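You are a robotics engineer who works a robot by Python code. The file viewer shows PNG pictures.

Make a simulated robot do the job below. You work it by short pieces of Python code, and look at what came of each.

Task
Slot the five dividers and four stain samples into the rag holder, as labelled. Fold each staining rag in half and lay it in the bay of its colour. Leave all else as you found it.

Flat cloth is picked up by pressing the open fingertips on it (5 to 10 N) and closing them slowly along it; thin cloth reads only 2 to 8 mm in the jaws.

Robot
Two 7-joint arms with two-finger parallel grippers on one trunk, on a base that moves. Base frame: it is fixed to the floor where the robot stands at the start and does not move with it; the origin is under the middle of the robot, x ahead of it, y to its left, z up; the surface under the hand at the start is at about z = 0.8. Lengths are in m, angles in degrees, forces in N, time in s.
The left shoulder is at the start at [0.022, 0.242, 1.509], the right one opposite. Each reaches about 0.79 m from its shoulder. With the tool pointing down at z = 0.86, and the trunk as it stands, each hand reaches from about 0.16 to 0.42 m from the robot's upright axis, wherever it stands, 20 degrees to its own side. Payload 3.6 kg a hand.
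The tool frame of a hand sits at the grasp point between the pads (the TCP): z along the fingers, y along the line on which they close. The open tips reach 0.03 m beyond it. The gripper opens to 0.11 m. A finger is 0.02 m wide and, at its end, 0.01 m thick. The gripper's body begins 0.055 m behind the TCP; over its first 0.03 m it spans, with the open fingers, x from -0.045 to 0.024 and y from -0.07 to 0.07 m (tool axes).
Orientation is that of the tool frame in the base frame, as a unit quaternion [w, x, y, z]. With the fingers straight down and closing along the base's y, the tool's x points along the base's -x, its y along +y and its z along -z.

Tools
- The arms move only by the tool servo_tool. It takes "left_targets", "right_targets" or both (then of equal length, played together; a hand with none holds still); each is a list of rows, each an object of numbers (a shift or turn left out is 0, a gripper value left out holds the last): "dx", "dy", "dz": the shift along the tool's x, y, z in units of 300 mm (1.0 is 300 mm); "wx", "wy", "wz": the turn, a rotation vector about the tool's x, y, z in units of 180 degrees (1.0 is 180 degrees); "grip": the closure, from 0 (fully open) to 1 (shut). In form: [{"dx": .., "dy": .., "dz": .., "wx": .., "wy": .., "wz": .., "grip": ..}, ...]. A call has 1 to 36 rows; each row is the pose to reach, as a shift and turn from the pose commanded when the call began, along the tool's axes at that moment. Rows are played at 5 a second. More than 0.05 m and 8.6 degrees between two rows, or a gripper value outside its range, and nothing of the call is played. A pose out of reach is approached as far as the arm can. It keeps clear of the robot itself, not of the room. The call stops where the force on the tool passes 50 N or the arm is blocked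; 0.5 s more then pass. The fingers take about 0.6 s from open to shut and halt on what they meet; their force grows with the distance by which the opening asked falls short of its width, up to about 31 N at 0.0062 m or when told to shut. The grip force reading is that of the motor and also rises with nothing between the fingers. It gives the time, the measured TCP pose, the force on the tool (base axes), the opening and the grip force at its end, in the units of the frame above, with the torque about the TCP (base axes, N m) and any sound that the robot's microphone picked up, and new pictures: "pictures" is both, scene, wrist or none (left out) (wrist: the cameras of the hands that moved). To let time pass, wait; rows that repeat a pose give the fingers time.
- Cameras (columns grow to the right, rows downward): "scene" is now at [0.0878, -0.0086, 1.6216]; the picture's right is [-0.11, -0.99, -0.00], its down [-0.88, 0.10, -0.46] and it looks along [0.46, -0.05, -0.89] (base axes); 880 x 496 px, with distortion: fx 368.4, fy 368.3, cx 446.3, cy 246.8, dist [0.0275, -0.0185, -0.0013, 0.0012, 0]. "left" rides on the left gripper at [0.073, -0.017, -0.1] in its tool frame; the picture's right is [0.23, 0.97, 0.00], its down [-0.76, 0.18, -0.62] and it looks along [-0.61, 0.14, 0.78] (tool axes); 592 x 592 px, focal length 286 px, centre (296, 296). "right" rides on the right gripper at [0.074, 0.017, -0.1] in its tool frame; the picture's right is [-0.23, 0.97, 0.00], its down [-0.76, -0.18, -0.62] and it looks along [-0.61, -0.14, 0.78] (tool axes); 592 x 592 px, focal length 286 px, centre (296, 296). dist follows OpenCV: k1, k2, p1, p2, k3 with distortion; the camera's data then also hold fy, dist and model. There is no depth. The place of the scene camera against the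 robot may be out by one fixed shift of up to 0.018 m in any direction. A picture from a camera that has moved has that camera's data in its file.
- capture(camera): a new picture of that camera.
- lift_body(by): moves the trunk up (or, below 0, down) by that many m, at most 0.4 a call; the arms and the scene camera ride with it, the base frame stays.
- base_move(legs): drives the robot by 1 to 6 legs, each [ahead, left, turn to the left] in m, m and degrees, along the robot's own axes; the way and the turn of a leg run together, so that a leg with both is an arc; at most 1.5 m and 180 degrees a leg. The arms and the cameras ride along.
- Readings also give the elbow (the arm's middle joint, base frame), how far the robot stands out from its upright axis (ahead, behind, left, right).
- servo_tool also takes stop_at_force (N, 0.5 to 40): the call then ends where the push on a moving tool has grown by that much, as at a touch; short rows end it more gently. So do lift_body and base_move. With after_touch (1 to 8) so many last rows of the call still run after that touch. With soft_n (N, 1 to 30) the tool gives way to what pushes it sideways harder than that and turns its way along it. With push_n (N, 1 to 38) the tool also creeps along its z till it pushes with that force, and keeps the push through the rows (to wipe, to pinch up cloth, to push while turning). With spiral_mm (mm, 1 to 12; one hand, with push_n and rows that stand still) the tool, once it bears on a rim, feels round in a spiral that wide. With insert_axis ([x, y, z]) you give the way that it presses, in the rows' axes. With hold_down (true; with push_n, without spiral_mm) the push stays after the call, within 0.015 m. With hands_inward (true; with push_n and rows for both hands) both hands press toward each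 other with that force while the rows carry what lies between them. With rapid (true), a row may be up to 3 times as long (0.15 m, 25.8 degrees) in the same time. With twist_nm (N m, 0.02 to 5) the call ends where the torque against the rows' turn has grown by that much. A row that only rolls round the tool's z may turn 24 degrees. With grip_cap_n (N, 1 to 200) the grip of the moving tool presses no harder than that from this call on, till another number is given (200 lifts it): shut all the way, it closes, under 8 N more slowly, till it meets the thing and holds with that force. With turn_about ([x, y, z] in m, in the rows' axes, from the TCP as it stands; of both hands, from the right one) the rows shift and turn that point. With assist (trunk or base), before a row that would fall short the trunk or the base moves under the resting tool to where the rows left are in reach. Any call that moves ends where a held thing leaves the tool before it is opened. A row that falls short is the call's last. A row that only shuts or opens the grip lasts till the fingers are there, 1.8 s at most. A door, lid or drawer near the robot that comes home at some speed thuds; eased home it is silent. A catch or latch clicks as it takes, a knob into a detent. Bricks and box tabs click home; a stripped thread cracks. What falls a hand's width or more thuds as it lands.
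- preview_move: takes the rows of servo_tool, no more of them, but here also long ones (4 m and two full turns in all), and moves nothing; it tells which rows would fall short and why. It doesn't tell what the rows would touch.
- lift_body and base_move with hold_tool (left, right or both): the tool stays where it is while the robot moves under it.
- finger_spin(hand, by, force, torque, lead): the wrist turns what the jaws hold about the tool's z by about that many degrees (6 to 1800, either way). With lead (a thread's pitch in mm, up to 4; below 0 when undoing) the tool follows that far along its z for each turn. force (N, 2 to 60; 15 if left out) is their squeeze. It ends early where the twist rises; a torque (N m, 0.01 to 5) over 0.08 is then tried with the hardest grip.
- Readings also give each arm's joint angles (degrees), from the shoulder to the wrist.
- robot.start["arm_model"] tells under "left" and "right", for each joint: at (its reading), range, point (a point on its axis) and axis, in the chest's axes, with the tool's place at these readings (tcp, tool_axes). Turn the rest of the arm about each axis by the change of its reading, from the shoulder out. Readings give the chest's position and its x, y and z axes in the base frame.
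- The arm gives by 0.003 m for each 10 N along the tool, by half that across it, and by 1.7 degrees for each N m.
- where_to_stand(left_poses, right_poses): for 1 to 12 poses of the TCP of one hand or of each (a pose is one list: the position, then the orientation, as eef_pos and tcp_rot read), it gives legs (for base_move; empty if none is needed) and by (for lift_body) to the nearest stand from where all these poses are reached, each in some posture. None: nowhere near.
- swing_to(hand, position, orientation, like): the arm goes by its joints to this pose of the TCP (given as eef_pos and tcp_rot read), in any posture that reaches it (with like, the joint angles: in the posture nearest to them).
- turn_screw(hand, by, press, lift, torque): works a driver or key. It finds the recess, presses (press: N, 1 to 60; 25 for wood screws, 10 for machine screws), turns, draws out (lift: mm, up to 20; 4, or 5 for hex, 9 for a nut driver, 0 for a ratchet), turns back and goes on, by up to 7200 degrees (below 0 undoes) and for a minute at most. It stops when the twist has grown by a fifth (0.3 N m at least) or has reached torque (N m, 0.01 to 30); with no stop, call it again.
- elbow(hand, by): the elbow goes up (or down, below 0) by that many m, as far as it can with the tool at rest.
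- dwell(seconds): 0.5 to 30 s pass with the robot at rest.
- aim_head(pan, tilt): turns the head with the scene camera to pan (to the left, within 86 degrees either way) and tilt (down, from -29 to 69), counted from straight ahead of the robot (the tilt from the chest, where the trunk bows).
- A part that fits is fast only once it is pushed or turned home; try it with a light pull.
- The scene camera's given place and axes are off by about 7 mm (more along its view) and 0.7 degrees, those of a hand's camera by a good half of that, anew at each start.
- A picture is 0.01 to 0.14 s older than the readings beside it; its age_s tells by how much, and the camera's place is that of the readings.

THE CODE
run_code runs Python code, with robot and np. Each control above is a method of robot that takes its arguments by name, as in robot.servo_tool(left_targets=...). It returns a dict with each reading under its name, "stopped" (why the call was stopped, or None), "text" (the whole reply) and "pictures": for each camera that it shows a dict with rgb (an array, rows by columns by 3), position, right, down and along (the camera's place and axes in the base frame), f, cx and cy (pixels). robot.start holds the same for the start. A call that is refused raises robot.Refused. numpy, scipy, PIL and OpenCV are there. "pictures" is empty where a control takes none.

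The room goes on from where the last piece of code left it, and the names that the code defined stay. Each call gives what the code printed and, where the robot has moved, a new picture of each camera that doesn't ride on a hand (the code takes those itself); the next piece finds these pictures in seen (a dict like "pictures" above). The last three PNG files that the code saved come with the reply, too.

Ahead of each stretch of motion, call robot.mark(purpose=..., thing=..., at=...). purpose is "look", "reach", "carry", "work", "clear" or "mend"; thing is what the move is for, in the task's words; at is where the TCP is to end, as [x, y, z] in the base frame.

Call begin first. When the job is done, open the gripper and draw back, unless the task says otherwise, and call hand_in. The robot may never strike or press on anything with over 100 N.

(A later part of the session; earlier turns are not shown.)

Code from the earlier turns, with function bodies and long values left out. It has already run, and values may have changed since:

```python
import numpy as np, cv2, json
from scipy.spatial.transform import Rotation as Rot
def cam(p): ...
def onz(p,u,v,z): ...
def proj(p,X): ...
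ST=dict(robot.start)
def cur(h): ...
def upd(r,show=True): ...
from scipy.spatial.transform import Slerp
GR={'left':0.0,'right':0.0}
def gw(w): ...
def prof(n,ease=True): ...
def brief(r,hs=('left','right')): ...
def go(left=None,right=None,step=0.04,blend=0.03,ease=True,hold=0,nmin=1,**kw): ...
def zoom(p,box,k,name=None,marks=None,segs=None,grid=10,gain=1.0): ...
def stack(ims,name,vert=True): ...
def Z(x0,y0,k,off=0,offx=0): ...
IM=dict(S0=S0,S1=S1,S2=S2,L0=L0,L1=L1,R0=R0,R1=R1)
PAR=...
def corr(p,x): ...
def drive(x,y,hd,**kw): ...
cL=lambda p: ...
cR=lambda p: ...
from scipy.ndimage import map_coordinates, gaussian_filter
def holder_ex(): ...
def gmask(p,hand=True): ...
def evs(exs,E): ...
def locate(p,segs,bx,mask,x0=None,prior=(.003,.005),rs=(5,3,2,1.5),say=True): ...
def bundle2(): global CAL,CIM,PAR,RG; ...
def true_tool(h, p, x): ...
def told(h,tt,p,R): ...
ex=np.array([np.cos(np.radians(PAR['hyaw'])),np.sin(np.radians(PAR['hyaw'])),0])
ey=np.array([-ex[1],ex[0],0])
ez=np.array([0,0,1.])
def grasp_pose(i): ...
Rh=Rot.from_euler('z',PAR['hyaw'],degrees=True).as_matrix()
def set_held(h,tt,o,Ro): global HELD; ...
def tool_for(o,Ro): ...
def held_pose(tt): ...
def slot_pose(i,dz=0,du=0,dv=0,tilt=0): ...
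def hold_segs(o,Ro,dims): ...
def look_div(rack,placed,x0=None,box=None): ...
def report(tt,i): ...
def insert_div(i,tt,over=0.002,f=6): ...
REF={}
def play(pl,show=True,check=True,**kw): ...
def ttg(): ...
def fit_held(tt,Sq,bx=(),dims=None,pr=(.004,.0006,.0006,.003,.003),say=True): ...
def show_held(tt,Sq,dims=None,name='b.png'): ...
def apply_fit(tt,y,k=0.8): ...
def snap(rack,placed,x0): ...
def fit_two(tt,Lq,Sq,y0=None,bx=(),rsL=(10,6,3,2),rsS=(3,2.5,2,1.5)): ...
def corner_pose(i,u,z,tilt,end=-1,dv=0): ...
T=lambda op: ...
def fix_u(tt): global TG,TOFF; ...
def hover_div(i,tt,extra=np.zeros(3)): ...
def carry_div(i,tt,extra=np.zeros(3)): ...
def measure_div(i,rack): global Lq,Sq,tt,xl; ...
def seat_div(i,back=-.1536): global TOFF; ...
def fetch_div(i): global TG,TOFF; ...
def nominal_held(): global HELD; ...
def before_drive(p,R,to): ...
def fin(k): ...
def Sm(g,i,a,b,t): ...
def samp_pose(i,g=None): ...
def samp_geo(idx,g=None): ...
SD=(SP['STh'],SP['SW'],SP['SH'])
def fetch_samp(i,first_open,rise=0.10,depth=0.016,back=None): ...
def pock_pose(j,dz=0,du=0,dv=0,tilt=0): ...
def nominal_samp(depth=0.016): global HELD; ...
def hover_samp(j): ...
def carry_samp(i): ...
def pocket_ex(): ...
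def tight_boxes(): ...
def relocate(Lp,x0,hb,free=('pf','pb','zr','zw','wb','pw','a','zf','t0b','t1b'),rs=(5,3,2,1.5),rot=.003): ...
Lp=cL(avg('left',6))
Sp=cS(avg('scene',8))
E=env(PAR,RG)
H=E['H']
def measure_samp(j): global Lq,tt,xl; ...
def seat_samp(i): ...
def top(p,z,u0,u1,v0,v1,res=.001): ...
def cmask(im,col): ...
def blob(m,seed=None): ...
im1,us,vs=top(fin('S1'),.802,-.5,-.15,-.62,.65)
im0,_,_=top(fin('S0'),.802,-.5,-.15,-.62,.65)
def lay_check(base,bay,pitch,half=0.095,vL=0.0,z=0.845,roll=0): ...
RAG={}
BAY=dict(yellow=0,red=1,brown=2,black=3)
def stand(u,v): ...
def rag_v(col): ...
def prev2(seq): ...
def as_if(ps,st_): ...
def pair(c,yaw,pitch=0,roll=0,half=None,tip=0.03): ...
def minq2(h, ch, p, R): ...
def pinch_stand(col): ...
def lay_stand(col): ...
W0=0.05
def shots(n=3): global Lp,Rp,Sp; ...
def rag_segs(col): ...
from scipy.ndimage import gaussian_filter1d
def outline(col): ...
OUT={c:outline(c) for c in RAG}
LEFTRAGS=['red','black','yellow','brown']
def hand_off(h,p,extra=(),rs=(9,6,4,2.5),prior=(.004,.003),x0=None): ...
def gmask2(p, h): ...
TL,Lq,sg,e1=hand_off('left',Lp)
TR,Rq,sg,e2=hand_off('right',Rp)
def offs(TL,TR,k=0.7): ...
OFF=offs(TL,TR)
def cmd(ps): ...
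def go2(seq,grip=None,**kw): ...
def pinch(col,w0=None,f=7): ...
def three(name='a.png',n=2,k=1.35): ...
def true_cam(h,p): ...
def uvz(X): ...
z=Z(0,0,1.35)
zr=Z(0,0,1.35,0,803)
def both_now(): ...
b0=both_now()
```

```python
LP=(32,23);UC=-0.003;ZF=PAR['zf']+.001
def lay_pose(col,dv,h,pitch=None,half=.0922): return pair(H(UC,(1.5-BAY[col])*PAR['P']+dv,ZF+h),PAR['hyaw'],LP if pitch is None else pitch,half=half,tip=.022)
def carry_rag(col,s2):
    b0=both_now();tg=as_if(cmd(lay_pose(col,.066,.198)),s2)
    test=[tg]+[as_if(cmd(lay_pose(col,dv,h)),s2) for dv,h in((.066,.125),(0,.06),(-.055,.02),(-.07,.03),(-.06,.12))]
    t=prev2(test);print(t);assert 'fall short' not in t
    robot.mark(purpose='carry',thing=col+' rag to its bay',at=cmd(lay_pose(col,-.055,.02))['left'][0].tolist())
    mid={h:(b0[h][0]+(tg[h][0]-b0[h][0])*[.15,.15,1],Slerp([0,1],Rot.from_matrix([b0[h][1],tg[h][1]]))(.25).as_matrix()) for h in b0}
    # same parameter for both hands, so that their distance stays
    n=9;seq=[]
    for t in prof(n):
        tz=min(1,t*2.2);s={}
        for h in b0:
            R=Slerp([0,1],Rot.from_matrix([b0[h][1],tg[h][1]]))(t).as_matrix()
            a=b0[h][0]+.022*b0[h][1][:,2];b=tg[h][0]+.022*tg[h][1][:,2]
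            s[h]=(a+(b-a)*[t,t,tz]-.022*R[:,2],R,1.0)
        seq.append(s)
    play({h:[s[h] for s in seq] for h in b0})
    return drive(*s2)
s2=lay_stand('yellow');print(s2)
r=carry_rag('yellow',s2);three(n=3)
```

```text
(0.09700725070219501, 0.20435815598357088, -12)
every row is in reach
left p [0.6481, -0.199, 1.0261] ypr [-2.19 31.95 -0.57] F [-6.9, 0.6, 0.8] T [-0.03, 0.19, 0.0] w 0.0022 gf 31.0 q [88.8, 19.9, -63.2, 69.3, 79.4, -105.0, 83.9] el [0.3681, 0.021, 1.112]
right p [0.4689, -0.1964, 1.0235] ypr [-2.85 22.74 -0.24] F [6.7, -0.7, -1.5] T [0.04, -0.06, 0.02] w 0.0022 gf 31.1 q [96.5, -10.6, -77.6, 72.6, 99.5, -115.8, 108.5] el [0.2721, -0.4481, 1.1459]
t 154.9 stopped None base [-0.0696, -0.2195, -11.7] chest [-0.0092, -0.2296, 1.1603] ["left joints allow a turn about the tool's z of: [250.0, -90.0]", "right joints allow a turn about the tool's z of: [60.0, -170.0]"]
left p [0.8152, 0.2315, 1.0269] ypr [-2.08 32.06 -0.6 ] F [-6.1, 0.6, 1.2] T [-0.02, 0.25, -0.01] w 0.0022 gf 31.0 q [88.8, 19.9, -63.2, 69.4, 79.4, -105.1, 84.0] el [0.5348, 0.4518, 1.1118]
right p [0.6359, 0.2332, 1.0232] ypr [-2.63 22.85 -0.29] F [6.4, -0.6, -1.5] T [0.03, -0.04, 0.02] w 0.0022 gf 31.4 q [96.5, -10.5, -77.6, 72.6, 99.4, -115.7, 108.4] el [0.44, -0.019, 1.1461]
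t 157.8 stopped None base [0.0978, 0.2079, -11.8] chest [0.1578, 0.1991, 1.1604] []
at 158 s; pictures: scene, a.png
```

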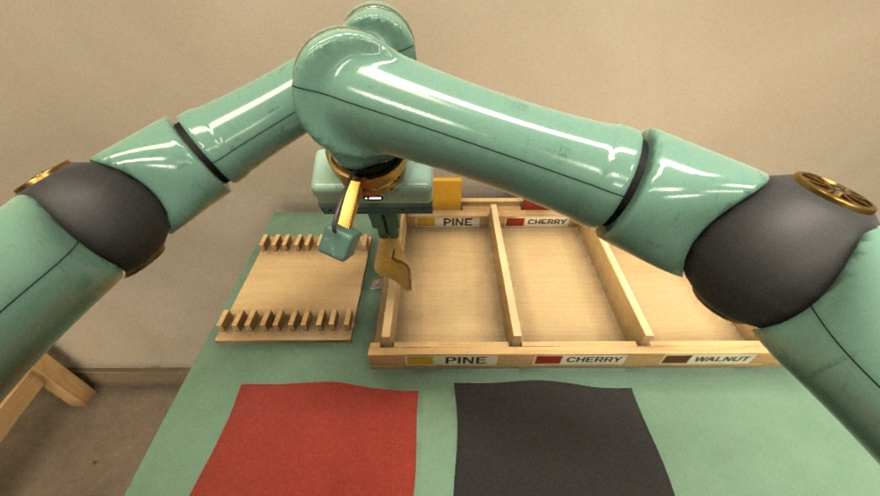

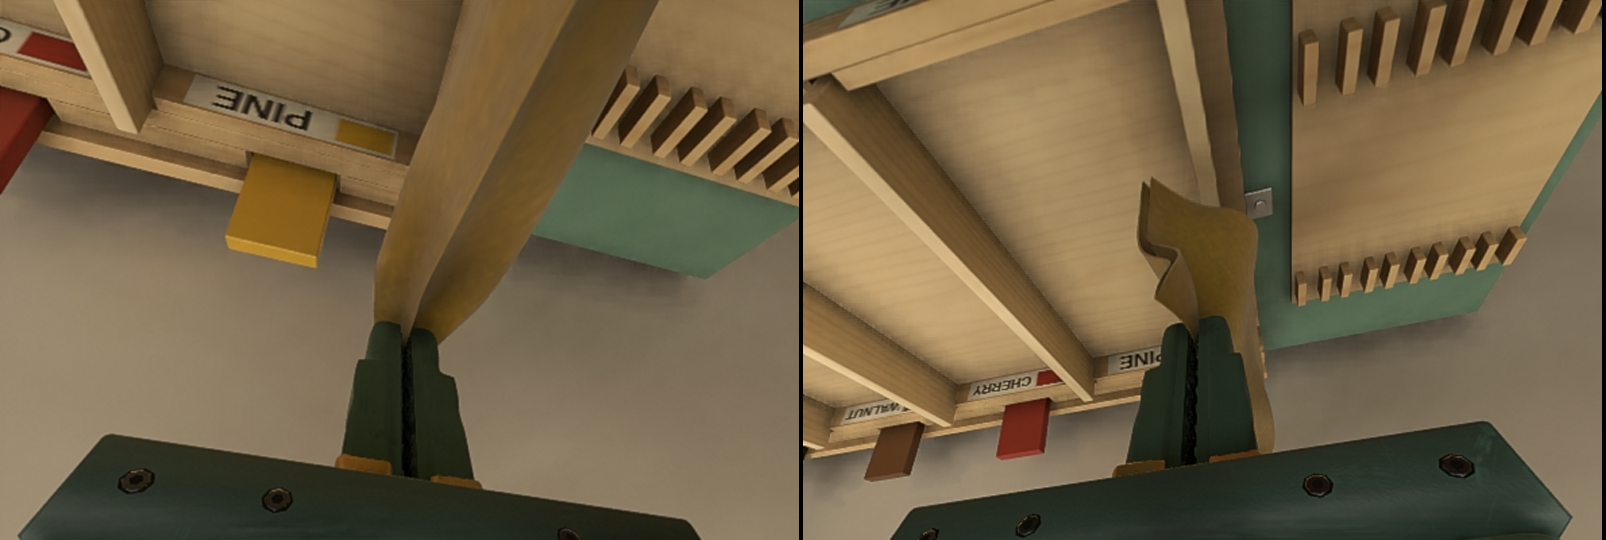

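```python
def hand_off2(h,p,col):
    exs=holder_ex()+[(f'H(-.15,{2-k}*P{s}DT/2,zf+DH)',f'H(.151,{2-k}*P{s}DT/2,zf+DH)') for k in range(5) for s in '+-']
    m=gmask2(p,h);b=both_now();mm=np.zeros((592,592),np.uint8);pts=[]
    for k in b:
        c=b[k][0]+OFF[k][0]+.022*b[k][1][:,2];s=1 if k=='left' else -1
        pts+=[c+ex*s*du+ey*dv+ez*dz for du in(-.09,0,.04) for dv in(-.025,.025) for dz in(.01,-.06,-.125)]
    pts=np.array(pts);cc,M=cam(p);pts=pts[(pts-cc)@M[2]>.02];cv2.fillConvexPoly(mm,cv2.convexHull(np.clip(proj(p,pts),-3000,3000).astype(np.int32)),1)
    x0=np.r_[M@OFF[h][0],0,0,0]
    sg=evs(exs,E);x,eo=locate(p,sg,tight_boxes()+[hold_segs(*pock_pose(k),SD)[1] for k in range(4)],m|(mm>0),x0,prior=(.004,.003),rs=(8,5,3,2));t=true_tool(h,p,x);print(h,'tool off',((t[0]-cur(h)[0])*1000).round(1));return t,corr(p,x),sg,eo
TL,Lq,sg,e1=hand_off2('left',Lp,'yellow');TR,Rq,sg,e2=hand_off2('right',Rp,'yellow')
stack([zoom(Lq,(0,0,592,400),1.35,segs=list(sg),marks=e1[:,2:4],grid=50),zoom(Rq,(0,0,592,400),1.35,segs=list(sg),marks=e2[:,2:4],grid=50)],'a.png',False)
OFF=offs(TL,TR,.5)
for t in(TL,TR):print(uvz(t[0]+.022*t[1][:,2]))
for pt in((32,23),(28,18),(25,15),(22,12),(20,10),(25,10),(15,5)):
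    print(pt,prev2([cmd(lay_pose('yellow',dv,h,pt,.091)) for dv,h in((.062,.15),(.05,.11),(0,.06),(-.055,.02),(-.068,.03),(-.06,.12))])[:230])
```

```text
n 113 mad 0.12 shift(base) [-2.2 -2.7 -3.3] rot(base) [ 0.43 -0.07 -0.25]
left tool off [-2.1 -2.8 -3. ]
n 147 mad 0.18 shift(base) [-3.  -5.3  2.4] rot(base) [ 0.08 -0.1   0.28]
right tool off [-2.8 -4.7  2.5]
[ 90.8 352.8 205.6]
[-92.1 344.1 205.8]
(32, 23) every row is in reach
(28, 18) left hand would fall short: row 4, 5 (row 4: the arm is stretched; short by 0.01 m and 0.0 degrees; the last pose is in reach with the trunk moved by -0.2 m; with assist the robot looks for a place from which the rows are in reach
(25, 15) left hand would fall short: row 4, 5, 6 (row 4: the arm would meet the other arm; short by 0.029 m and 0.0 degrees; the last pose is in reach with the trunk moved by -0.2 m; with assist the robot looks for a place from which the r
(22, 12) left hand would fall short: row 4, 5, 6 (row 4: the arm would meet the other arm; short by 0.05 m and 0.0 degrees; the last pose is in reach with the trunk moved by -0.25 m; with assist the robot looks for a place from which the r
(20, 10) left hand would fall short: row 3, 4, 5, 6 (row 3: the arm would meet the other arm; short by 0.003 m and 0.0 degrees; the last pose is in reach with the trunk moved by -0.2 m; with assist the robot looks for a place from which th
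(25, 10) left hand would fall short: row 4, 5, 6 (row 4: the arm would meet the other arm; short by 0.06 m and 0.0 degrees; the last pose is in reach with the trunk moved by -0.2 m; with assist the robot looks for a place from which the ro
(15, 5) left hand would fall short: row 3, 4, 5, 6 (row 3: the arm would meet the other arm; short by 0.068 m and 0.0 degrees; the last pose is in reach with the trunk moved by -0.2 m; with assist the robot looks for a place from which th
at 159 s; pictures: scene, a.png
```

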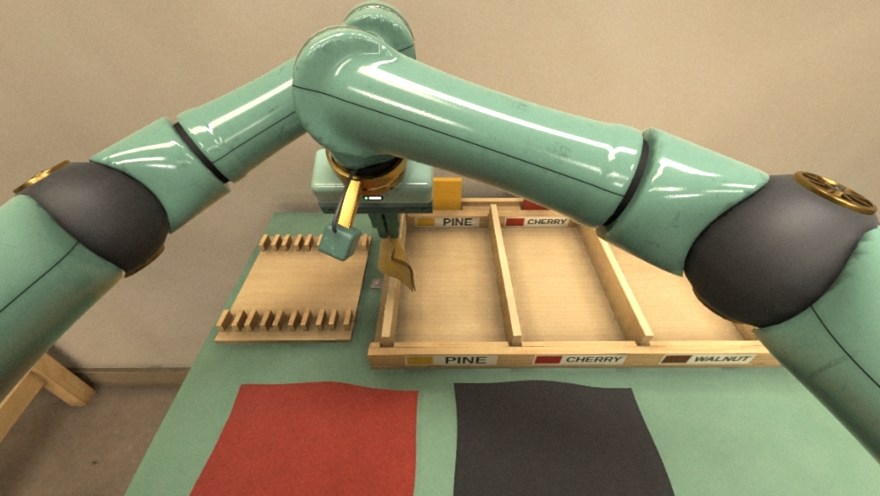

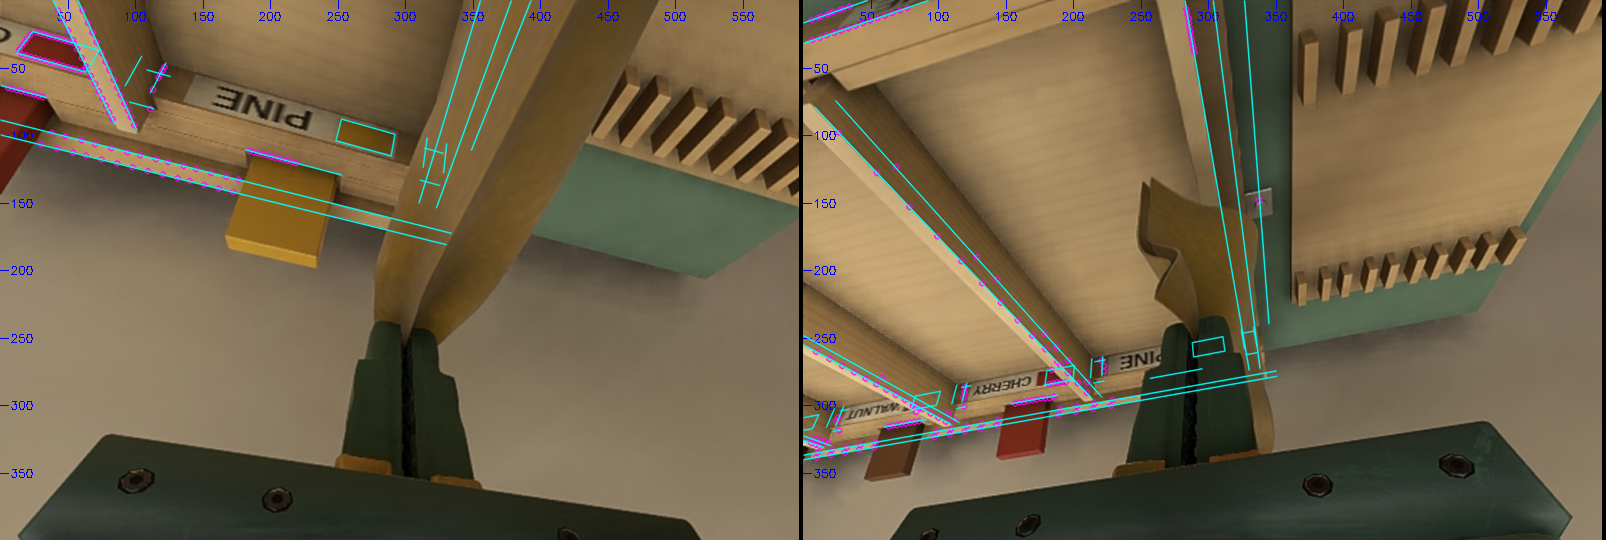

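```python
shots(4)
OFF['right']=(np.array([-.003,.004,.003]),np.eye(3))
TL,Lq,sg,e1=hand_off2('left',Lp,'yellow');TR,Rq,sg,e2=hand_off2('right',Rp,'yellow')
OFF=offs(TL,TR,.5)
for t in(TL,TR):print(uvz(t[0]+.022*t[1][:,2]))
xs,_=locate(Sp,evs(holder_ex(),E),tight_boxes(),gmask(Sp,False),None,prior=(.002,.002),rs=(3,2,1.5));Sq=corr(Sp,xs)
stack([zoom(Lq,(0,0,592,400),1.35,segs=list(sg),grid=50),zoom(Rq,(0,0,592,400),1.35,segs=list(sg),grid=50)],'a.png',False)
stack([zoom(Sq,(340,200,460,320),6),zoom(Rq,(220,110,380,350),4,grid=20)],'b.png',False)
```

```text
n 118 mad 0.11 shift(base) [-2.3 -2.8 -3. ] rot(base) [ 0.46 -0.05 -0.24]
left tool off [-2.2 -2.9 -2.8]
n 193 mad 0.16 shift(base) [-1.9  5.7  2.5] rot(base) [ 0.14 -0.08  0.23]
right tool off [-1.8  6.3  2.6]
[ 90.8 352.7 205.8]
[-91.6 355.1 205.9]
n 151 mad 0.17 shift(base) [ 1.   1.4 -1.1] rot(base) [ 0.03 -0.   -0.  ]
at 159 s; pictures: a.png, b.png
```

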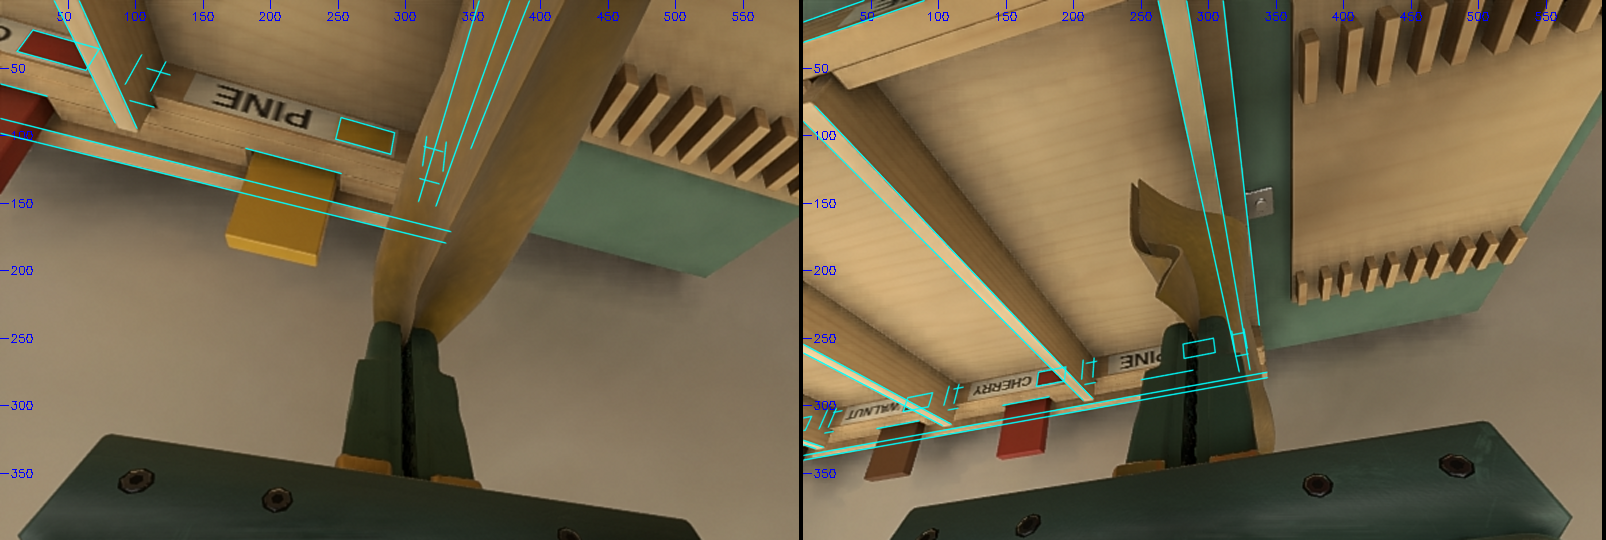

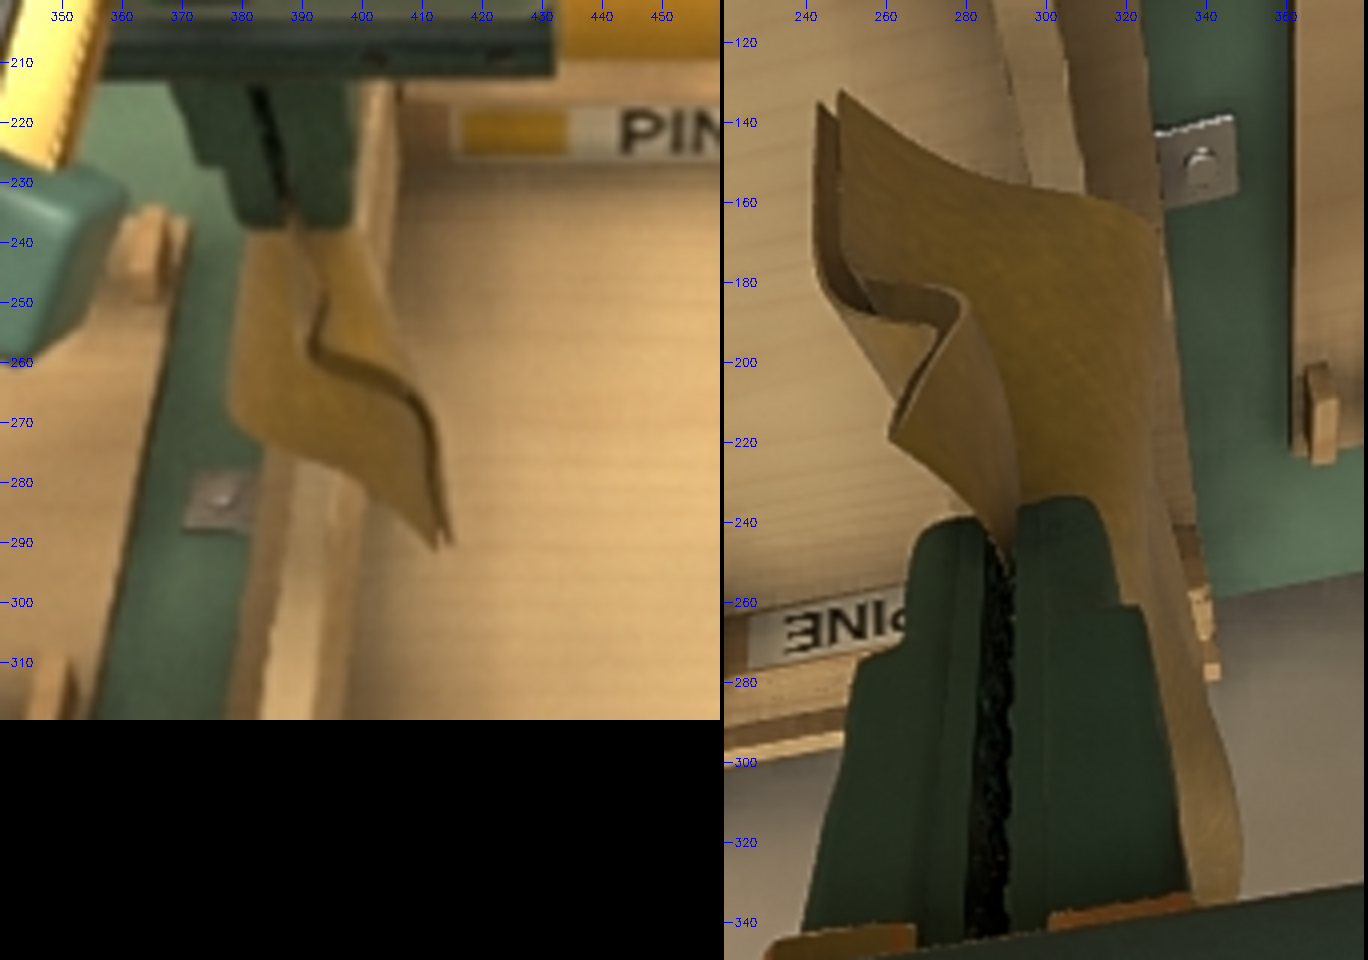

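```python
def lay_path(col,pts,pitch=None,half=.090): return [cmd(lay_pose(col,dv,h,pitch,half)) for dv,h in pts]
seq=lay_path('yellow',[(.132,.178),(.132,.146),(.06,.125),(.01,.09),(-.03,.055),(-.052,.024)])
print(prev2(seq))
robot.mark(purpose='carry',thing='yellow rag into the PINE bay',at=seq[-1]['left'][0].tolist())
b0=both_now();REF['left']=(b0['left'][0]+ex*.001,b0['left'][1]);REF['right']=(b0['right'][0]-ex*.001,b0['right'][1])
r=go2(seq,step=0.014,blend=0.015)
three(n=3);zoom(Sp,(330,150,600,380),4,'b.png',grid=0)
```

```text
every row is in reach
left p [0.8041, 0.1021, 0.8542] ypr [-2.38 31.95 -0.39] F [-0.4, 0.3, 0.3] T [-0.03, 0.05, 0.0] w 0.0022 gf 31.0 q [79.8, -8.0, -70.4, 30.7, 56.1, -73.6, 74.3] el [0.4948, 0.3041, 1.061]
right p [0.6294, 0.1009, 0.8504] ypr [-2.85 22.96 -0.24] F [0.5, -0.2, -0.6] T [0.05, -0.04, 0.03] w 0.0022 gf 30.7 q [77.3, 12.8, -84.9, 88.7, 75.8, -96.5, 97.3] el [0.401, -0.1401, 1.04]
t 164.6 stopped None base [0.0977, 0.2075, -11.8] chest [0.1579, 0.1991, 1.1604] ["left joints allow a turn about the tool's z of: [250.0, -100.0]", "right joints allow a turn about the tool's z of: [100.0, -170.0]"]
at 165 s; pictures: scene, a.png, b.png
```

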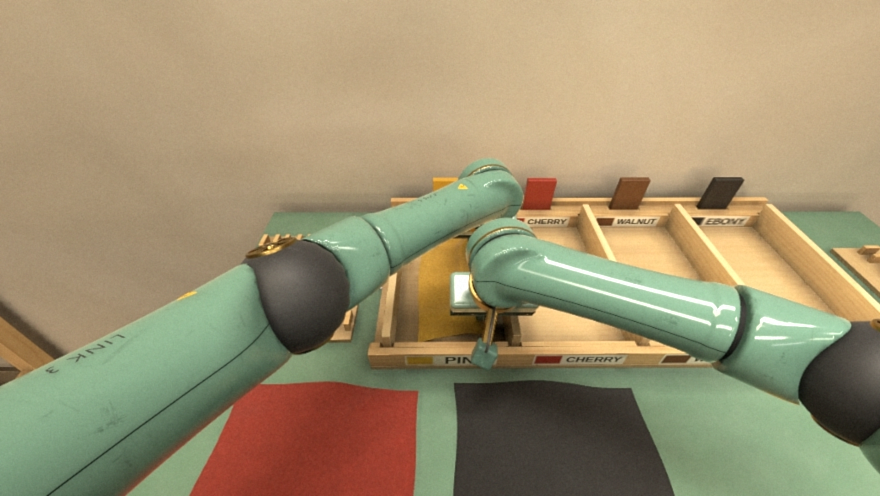

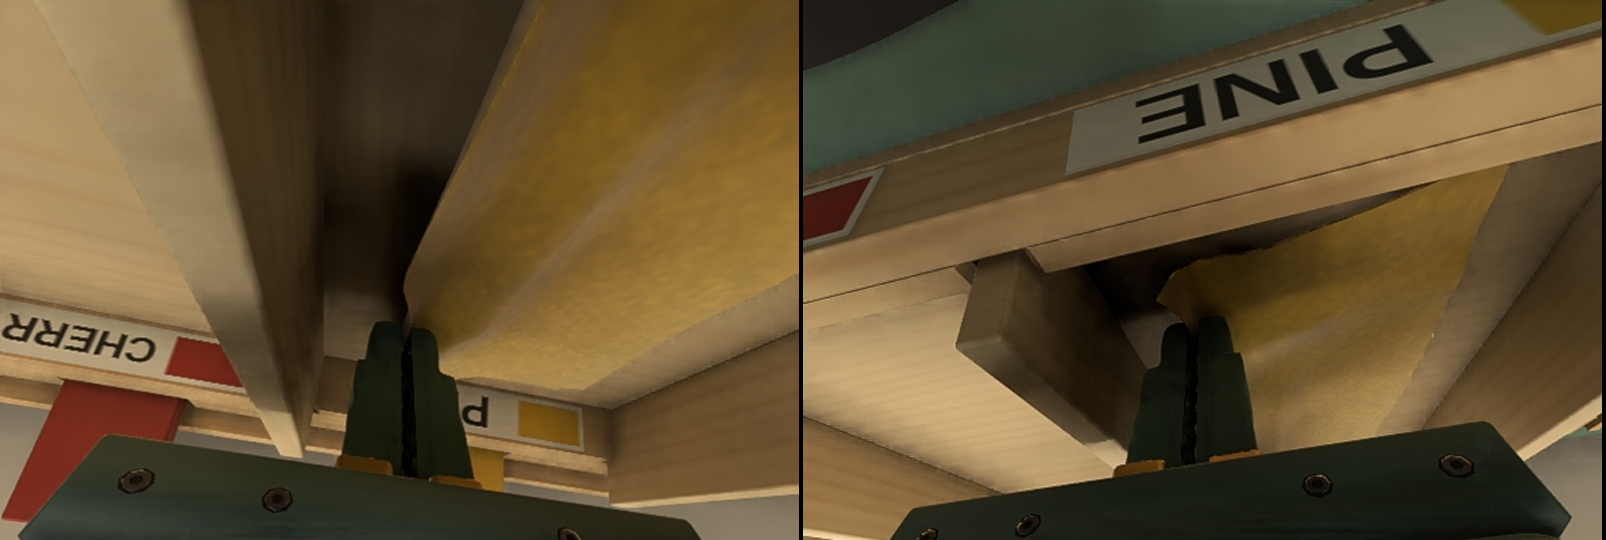

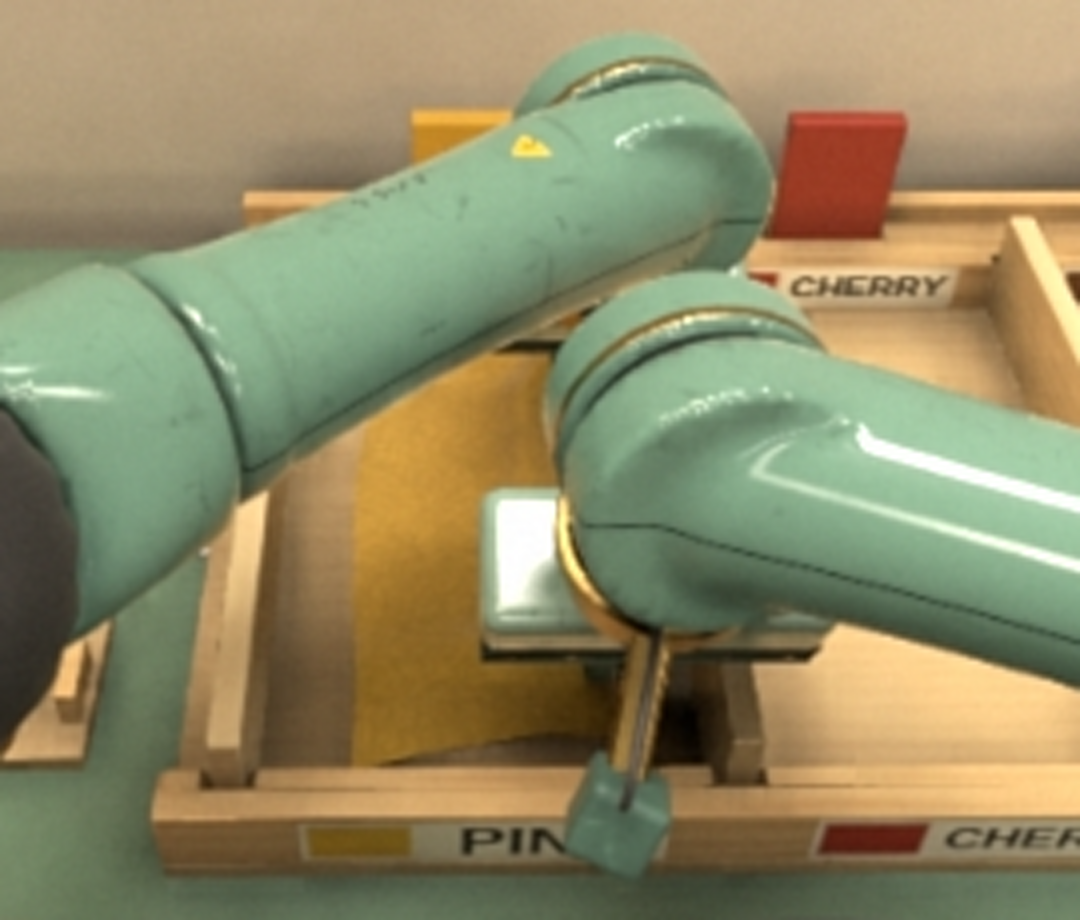

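```python
def release(col,dv0=-.052,h0=.024,pitch=None,half=.090,dv1=-.056):
    w=gw(.02);pts=[(dv0,h0,gw(.012)),((dv0+dv1)/2,h0,w),(dv1,h0,w),(dv1-.001,h0+.008,w),(dv1-.001,h0+.025,w),(dv1,h0+.05,w),(dv1+.005,h0+.085,w),(dv1+.012,h0+.12,w),(dv1+.016,h0+.135,w)]
    seq=[cmd(lay_pose(col,dv,h,pitch,half)) for dv,h,_ in pts]
    robot.mark(purpose='clear',thing=col+' rag',at=seq[-1]['left'][0].tolist())
    return play({h:[(*s[h],p[2]) for s,p in zip(seq,pts)] for h in('left','right')})
r=release('yellow')
def bay_top(col,name='b.png',cams=None):
    v=(1.5-BAY[col])*PAR['P'];ims=[]
    for p in cams or (corr(Sp,xs),true_cam('left',Lp),true_cam('right',Rp)):
        im,us_,vs_=top(p,PAR['zt']+ZF+.003,-.17,.17,v-.11,v+.11,.0005);im=np.ascontiguousarray(im)
        T=lambda u,vv:(int((vs_[0]-vv)/.0005),int((us_[0]-u)/.0005))
        cv2.rectangle(im,T(.146,v+.0855),T(-.146,v-.0855),(0,255,255),1);ims.append(im)
    stack(ims,name,False)
three(n=3);bay_top('yellow')
```

```text
left p [0.8063, 0.1141, 0.9899] ypr [-2.68 31.94 -0.19] F [0.1, 0.3, -0.2] T [-0.03, 0.0, -0.01] w 0.0202 gf 0.1 q [88.9, -0.9, -64.2, 47.6, 68.5, -97.1, 81.6] el [0.521, 0.339, 1.1101]
right p [0.6287, 0.1131, 0.9868] ypr [-2.92 22.96  0.01] F [0.0, -0.5, -0.3] T [0.07, -0.01, 0.02] w 0.0202 gf 0.1 q [92.4, 11.6, -80.0, 93.3, 97.3, -111.1, 105.9] el [0.4229, -0.1381, 1.121]
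t 166.8 stopped None base [0.0977, 0.2075, -11.8] chest [0.1582, 0.1991, 1.1602] ["left joints allow a turn about the tool's z of: [250.0, -90.0]", "right joints allow a turn about the tool's z of: [70.0, -170.0]"]
at 167 s; pictures: scene, a.png, b.png
```

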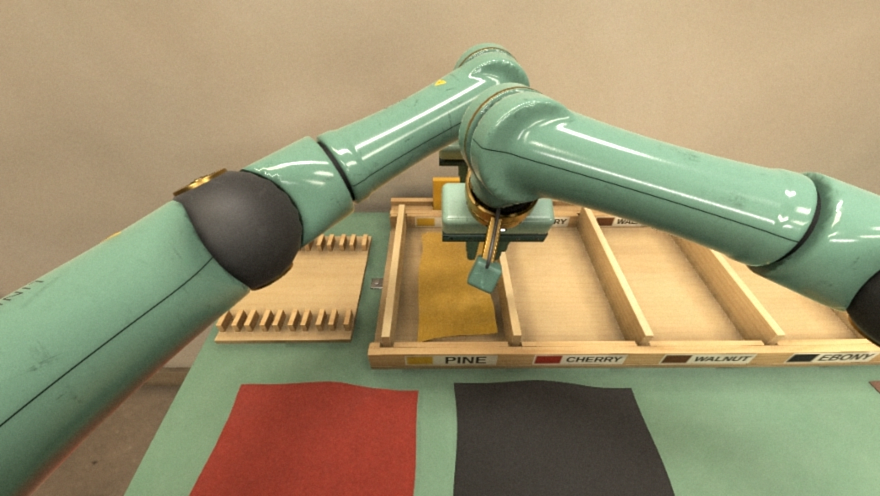

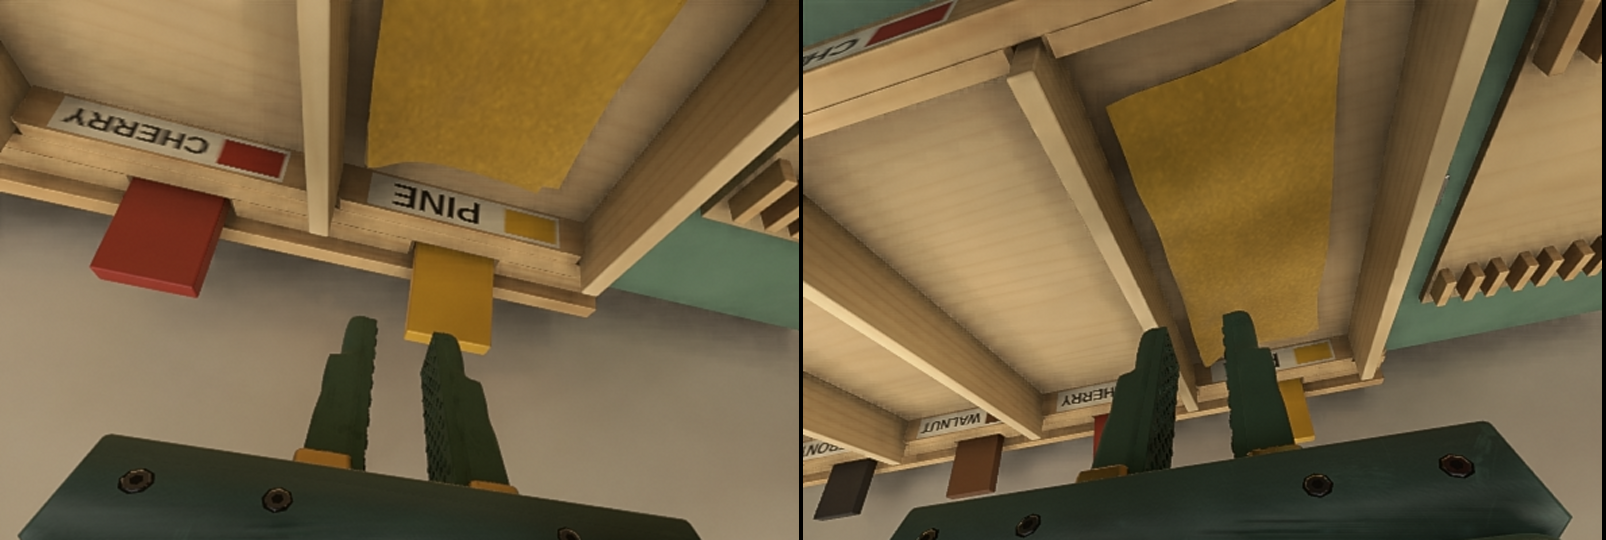

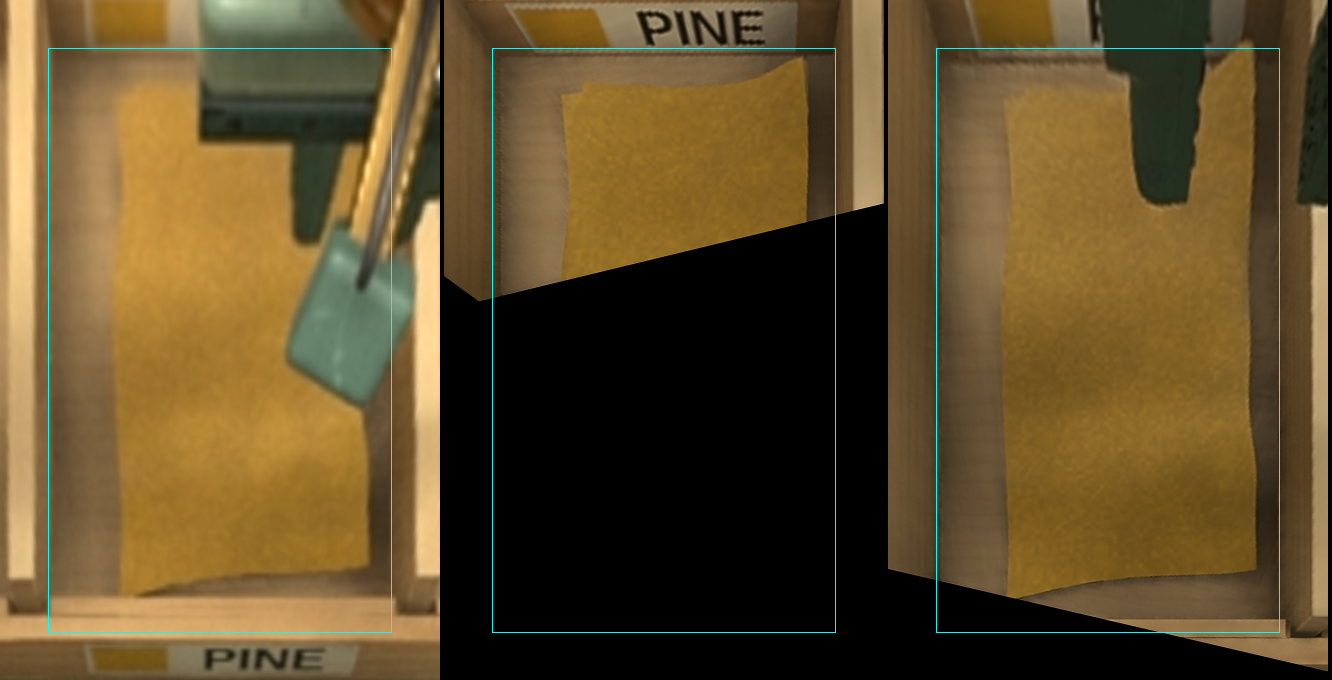

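```python
LEFTRAGS.remove('yellow')
for uv in [(186,494),(166,385),(152,494),(138,418)]:print(uv,onz(fin('S1'),*uv,0),onz(fin('S1'),*uv,.04))
print(pinch_stand('red'),lay_stand('red'),pinch_stand('black'),lay_stand('black'),pinch_stand('brown'),lay_stand('brown'))
Rr=cR(IM['R0'])
def floor_map(ps,x0=-.5,x1=.6,y0=-1.0,y1=1.2,res=.002,z=0.02):
    X,Y=np.meshgrid(np.arange(x1,x0,-res),np.arange(y1,y0,-res),indexing='ij');P_=np.stack([X,Y,0*X+z],-1);o=[]
    for p in ps:
        c,M=cam(p);q=(P_-c)@M.T;ok=(q[...,2]>.05)&(abs(q[...,0])<1.3*q[...,2])&(abs(q[...,1])<1.1*q[...,2]);uv=proj(p,P_.reshape(-1,3)).reshape(*X.shape,2).astype(np.float32)
        im=cv2.remap(p['rgb'],uv[...,0],uv[...,1],cv2.INTER_LINEAR);im[~ok]=0;im=np.ascontiguousarray(im)
        for s_ in(pinch_stand('red'),lay_stand('yellow'),lay_stand('black'),pinch_stand('brown')):cv2.circle(im,(int((y1-s_[1])/res),int((x1-s_[0])/res)),int(.3/res),(0,255,255),1)
        o.append(im)
    return o
stack(floor_map([fin('S1'),fin('L0')]),'a.png')
```

```text
(186, 494) [0.0801 0.7379 0.    ] [0.0828 0.7145 0.04  ]
(166, 385) [0.3882 0.8599 0.    ] [0.3812 0.8326 0.04  ]
(152, 494) [0.0892 0.835  0.    ] [0.0917 0.8086 0.04  ]
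(138, 418) [0.2978 0.9242 0.    ] [0.2937 0.8949 0.04  ]
(-0.04944094134328033, 0.3895437394721826, -12) (0.08838603511042954, 0.021348031604712908, -12) (-0.06363031843728412, 0.08833335455703509, -12) (0.07114360392689859, -0.344672217153003, -12) (-0.09202442821871168, -0.514413381957632, -12) (0.07976481951866407, -0.16166209277414506, -12)
at 167 s; pictures: a.png
```

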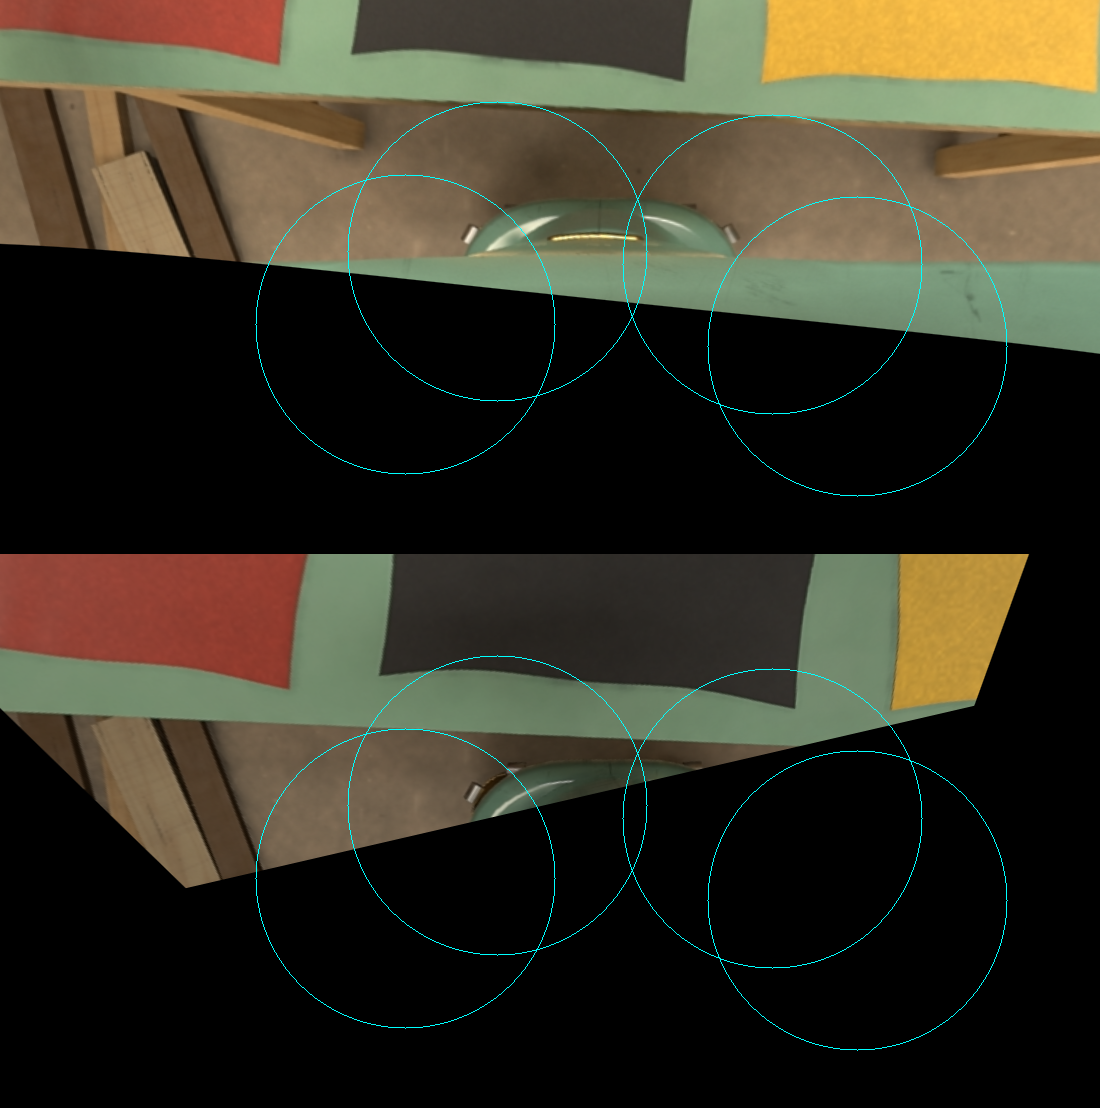

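```python
def to_rag(col,s1):
    global OFF,TL,TR
    g=RAG[col];hv=as_if(pair([*g['c'],0.94],g['yaw']),s1)
    t=prev2([hv]+[as_if(pair([*g['c'],z],g['yaw']),s1) for z in(.8,.99)]);print(t);assert 'fall short' not in t
    robot.mark(purpose='reach',thing=col+' rag',at=pair([*g['c'],0.803],g['yaw'])['left'][0].tolist())
    go2([hv],grip=gw(W0),step=0.04)
    drive(*s1);shots(4)
    TL,Lq,sg,e1=hand_off('left',Lp);TR,Rq,sg,e2=hand_off('right',Rp);OFF=offs(TL,TR)
    stack([zoom(Lq,(0,0,592,400),1.35,segs=list(sg),grid=50),zoom(Rq,(0,0,592,400),1.35,segs=list(sg),grid=50)],'a.png',False)
to_rag('red',(-0.045,0.27,5))
```

```text
every row is in reach
left p [0.6502, 0.1117, 0.9698] ypr [-22.96  -0.02   0.11] F [0.0, 0.3, 0.0] T [-0.04, -0.02, 0.01] w 0.0512 gf 0.0 q [85.5, 3.6, -64.6, 67.5, 116.7, -134.8, 96.3] el [0.5241, 0.363, 1.0922]
right p [0.4777, 0.1828, 0.9697] ypr [-22.73  -0.25   0.07] F [0.5, -0.2, -0.2] T [0.01, 0.07, 0.0] w 0.0512 gf 0.1 q [99.6, 5.1, -89.2, 104.0, 125.8, -110.5, 145.6] el [0.435, -0.1039, 1.1559]
t 168.7 stopped None base [0.0977, 0.2075, -11.8] chest [0.1579, 0.1992, 1.1605] ["left joints allow a turn about the tool's z of: [280.0, -110.0]", "right joints allow a turn about the tool's z of: [80.0, -350.0]"]
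left p [0.5107, 0.3376, 0.9693] ypr [-6.19 -0.12  0.11] F [0.0, 0.4, -0.1] T [-0.05, -0.02, 0.01] w 0.0512 gf 0.1 q [85.5, 3.6, -64.6, 67.4, 116.7, -134.8, 96.3] el [0.3169, 0.542, 1.0919]
right p [0.3253, 0.3563, 0.9697] ypr [-5.96 -0.35  0.1 ] F [0.5, -0.1, -0.3] T [0.01, 0.07, 0.0] w 0.0512 gf 0.2 q [99.5, 5.1, -89.2, 103.9, 125.8, -110.5, 145.6] el [0.3651, 0.069, 1.156]
t 170.6 stopped None base [-0.0497, 0.2732, 5.0] chest [0.0139, 0.2802, 1.1605] []
n 320 mad 0.16 shift(base) [-4.7 -1.5  0.8] rot(base) [ 0.24 -0.07 -0.42]
left tool off [-4.5 -1.7  0.9]
n 197 mad 0.18 shift(base) [-4.8  2.1  4.4] rot(base) [0.11 0.02 0.39]
right tool off [-4.7  2.8  4.3]
at 171 s; pictures: scene, a.png
```

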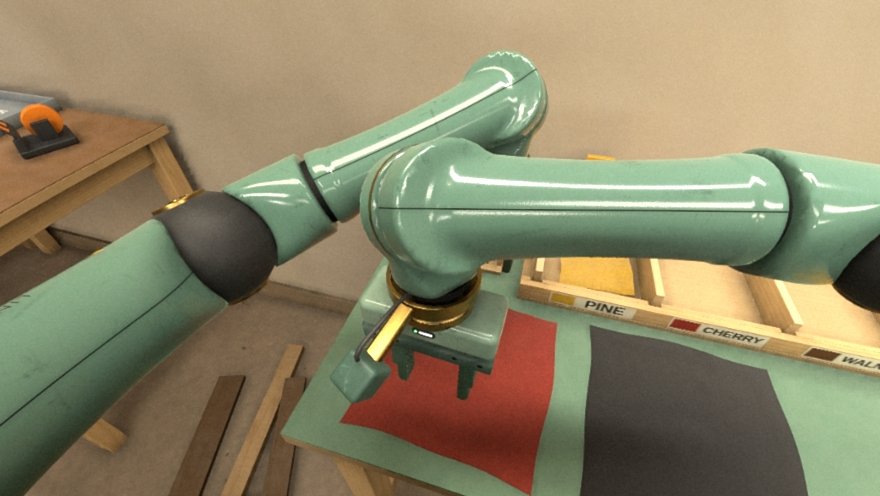

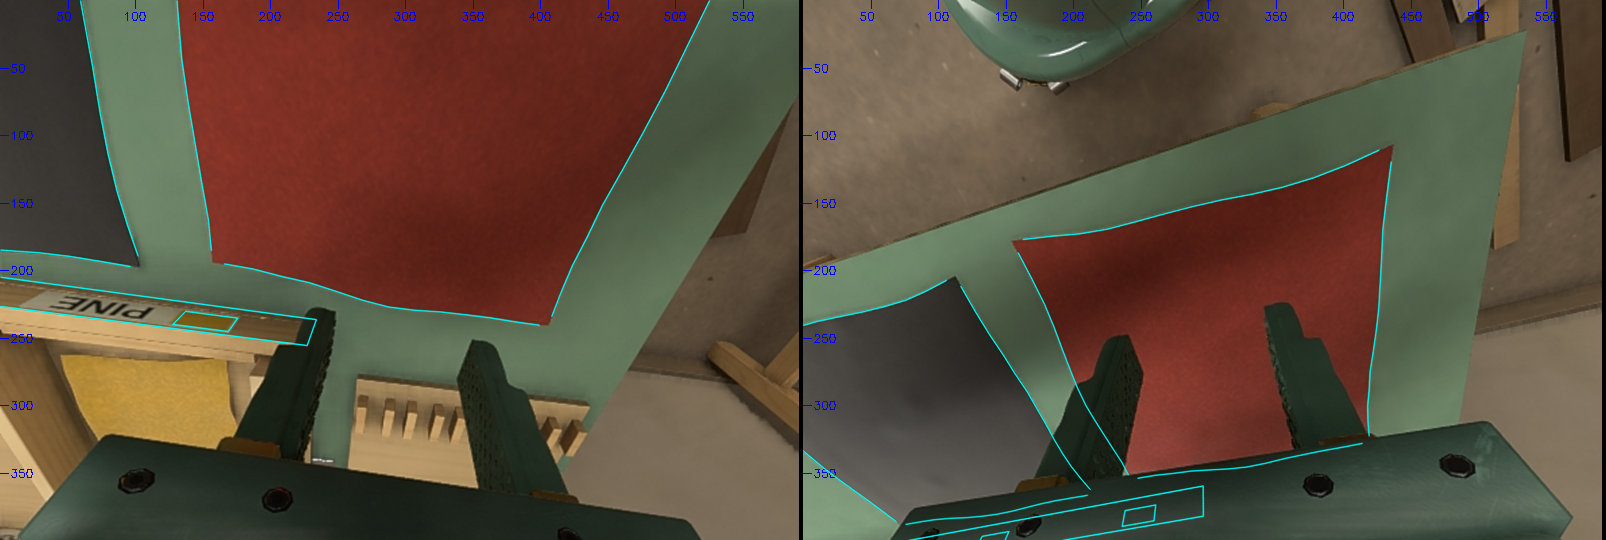

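```python
def pinch(col,w0=None,f=7,dy=.0008):
    w0=w0 or W0;g=RAG[col];c=g['c']+[.002,dy]
    tg=cmd(pair([*c,.8065],g['yaw']))
    robot.mark(purpose='reach',thing=col+' rag',at=tg['left'][0].tolist())
    go2([cmd(pair([*c,.86],g['yaw'])),tg],step=0.035)
    robot.mark(purpose='work',thing='pinch the '+col+' rag on its midline',at=(tg['left'][0]-ez*.005).tolist())
    rows=[{'grip':gw(w0)}]*4+[{'grip':gw(w)} for w in np.arange(w0-.005,.0125,-.005)]+[{'grip':1.0}]*2
    r=robot.servo_tool(left_targets=rows,right_targets=rows,push_n=f);upd(r,False);brief(r);GR['left']=GR['right']=1.0
    three(n=3);ims=[]
    n=['red','black','yellow','brown'].index(col);v=rag_v(col)
    for h,p in(('left',Lp),('right',Rp)):
        im,us_,vs_=top(true_cam(h,p),.802,-.48,-.17,v-.15,v+.15,.0005);im=np.ascontiguousarray(im)
        for k in('left','right'):
            q=uvz(cur(k)[0]+OFF[k][0])/1000;x,y=int((vs_[0]-q[1])/.0005),int((us_[0]-q[0])/.0005)
            for d in(-.108,0,.108):cv2.drawMarker(im,(x+int(d/.0005),y),(0,255,255),cv2.MARKER_CROSS,14,1)
        ims.append(im)
    stack(ims,'b.png',False);return r
r=pinch('red')
```

```text
left p [0.5181, 0.3408, 0.8351] ypr [-5.73 -0.1  -0.23] F [0.1, 0.3, -0.1] T [-0.05, 0.0, 0.02] w 0.0512 gf 0.1 q [71.9, 0.8, -63.9, 57.9, 91.6, -115.6, 76.7] el [0.294, 0.525, 1.022]
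right p [0.3333, 0.3549, 0.8321] ypr [-5.96  0.12 -0.11] F [0.2, -0.5, -0.2] T [0.06, 0.03, 0.01] w 0.0512 gf 0.0 q [81.5, 5.1, -95.6, 97.2, 103.0, -103.2, 136.9] el [0.349, 0.0679, 1.0552]
t 172.2 stopped None base [-0.0495, 0.2731, 5.0] chest [0.0136, 0.2803, 1.1604] ["left joints allow a turn about the tool's z of: [240.0, -90.0]", "right joints allow a turn about the tool's z of: [40.0, -320.0]"]
left p [0.5173, 0.3393, 0.8339] ypr [-5.85  0.13 -0.22] F [-0.7, -0.8, 7.1] T [-0.1, -0.07, -0.01] w 0.0053 gf 4.1 q [71.7, 0.6, -63.9, 57.7, 91.0, -115.1, 76.5] el [0.2941, 0.5242, 1.0208]
right p [0.332, 0.3557, 0.83] ypr [-6.31 -0.    0.  ] F [-0.1, 1.2, 7.4] T [0.08, 0.1, -0.02] w 0.0022 gf 31.2 q [81.3, 4.9, -95.9, 96.8, 102.7, -102.7, 137.0] el [0.3479, 0.0689, 1.0542]
t 181.2 stopped None base [-0.0495, 0.2731, 5.0] chest [0.0124, 0.2802, 1.1605] ["left joints allow a turn about the tool's z of: [240.0, -90.0]", "right joints allow a turn about the tool's z of: [40.0, -310.0]"]
at 181 s; pictures: scene, a.png, b.png
```

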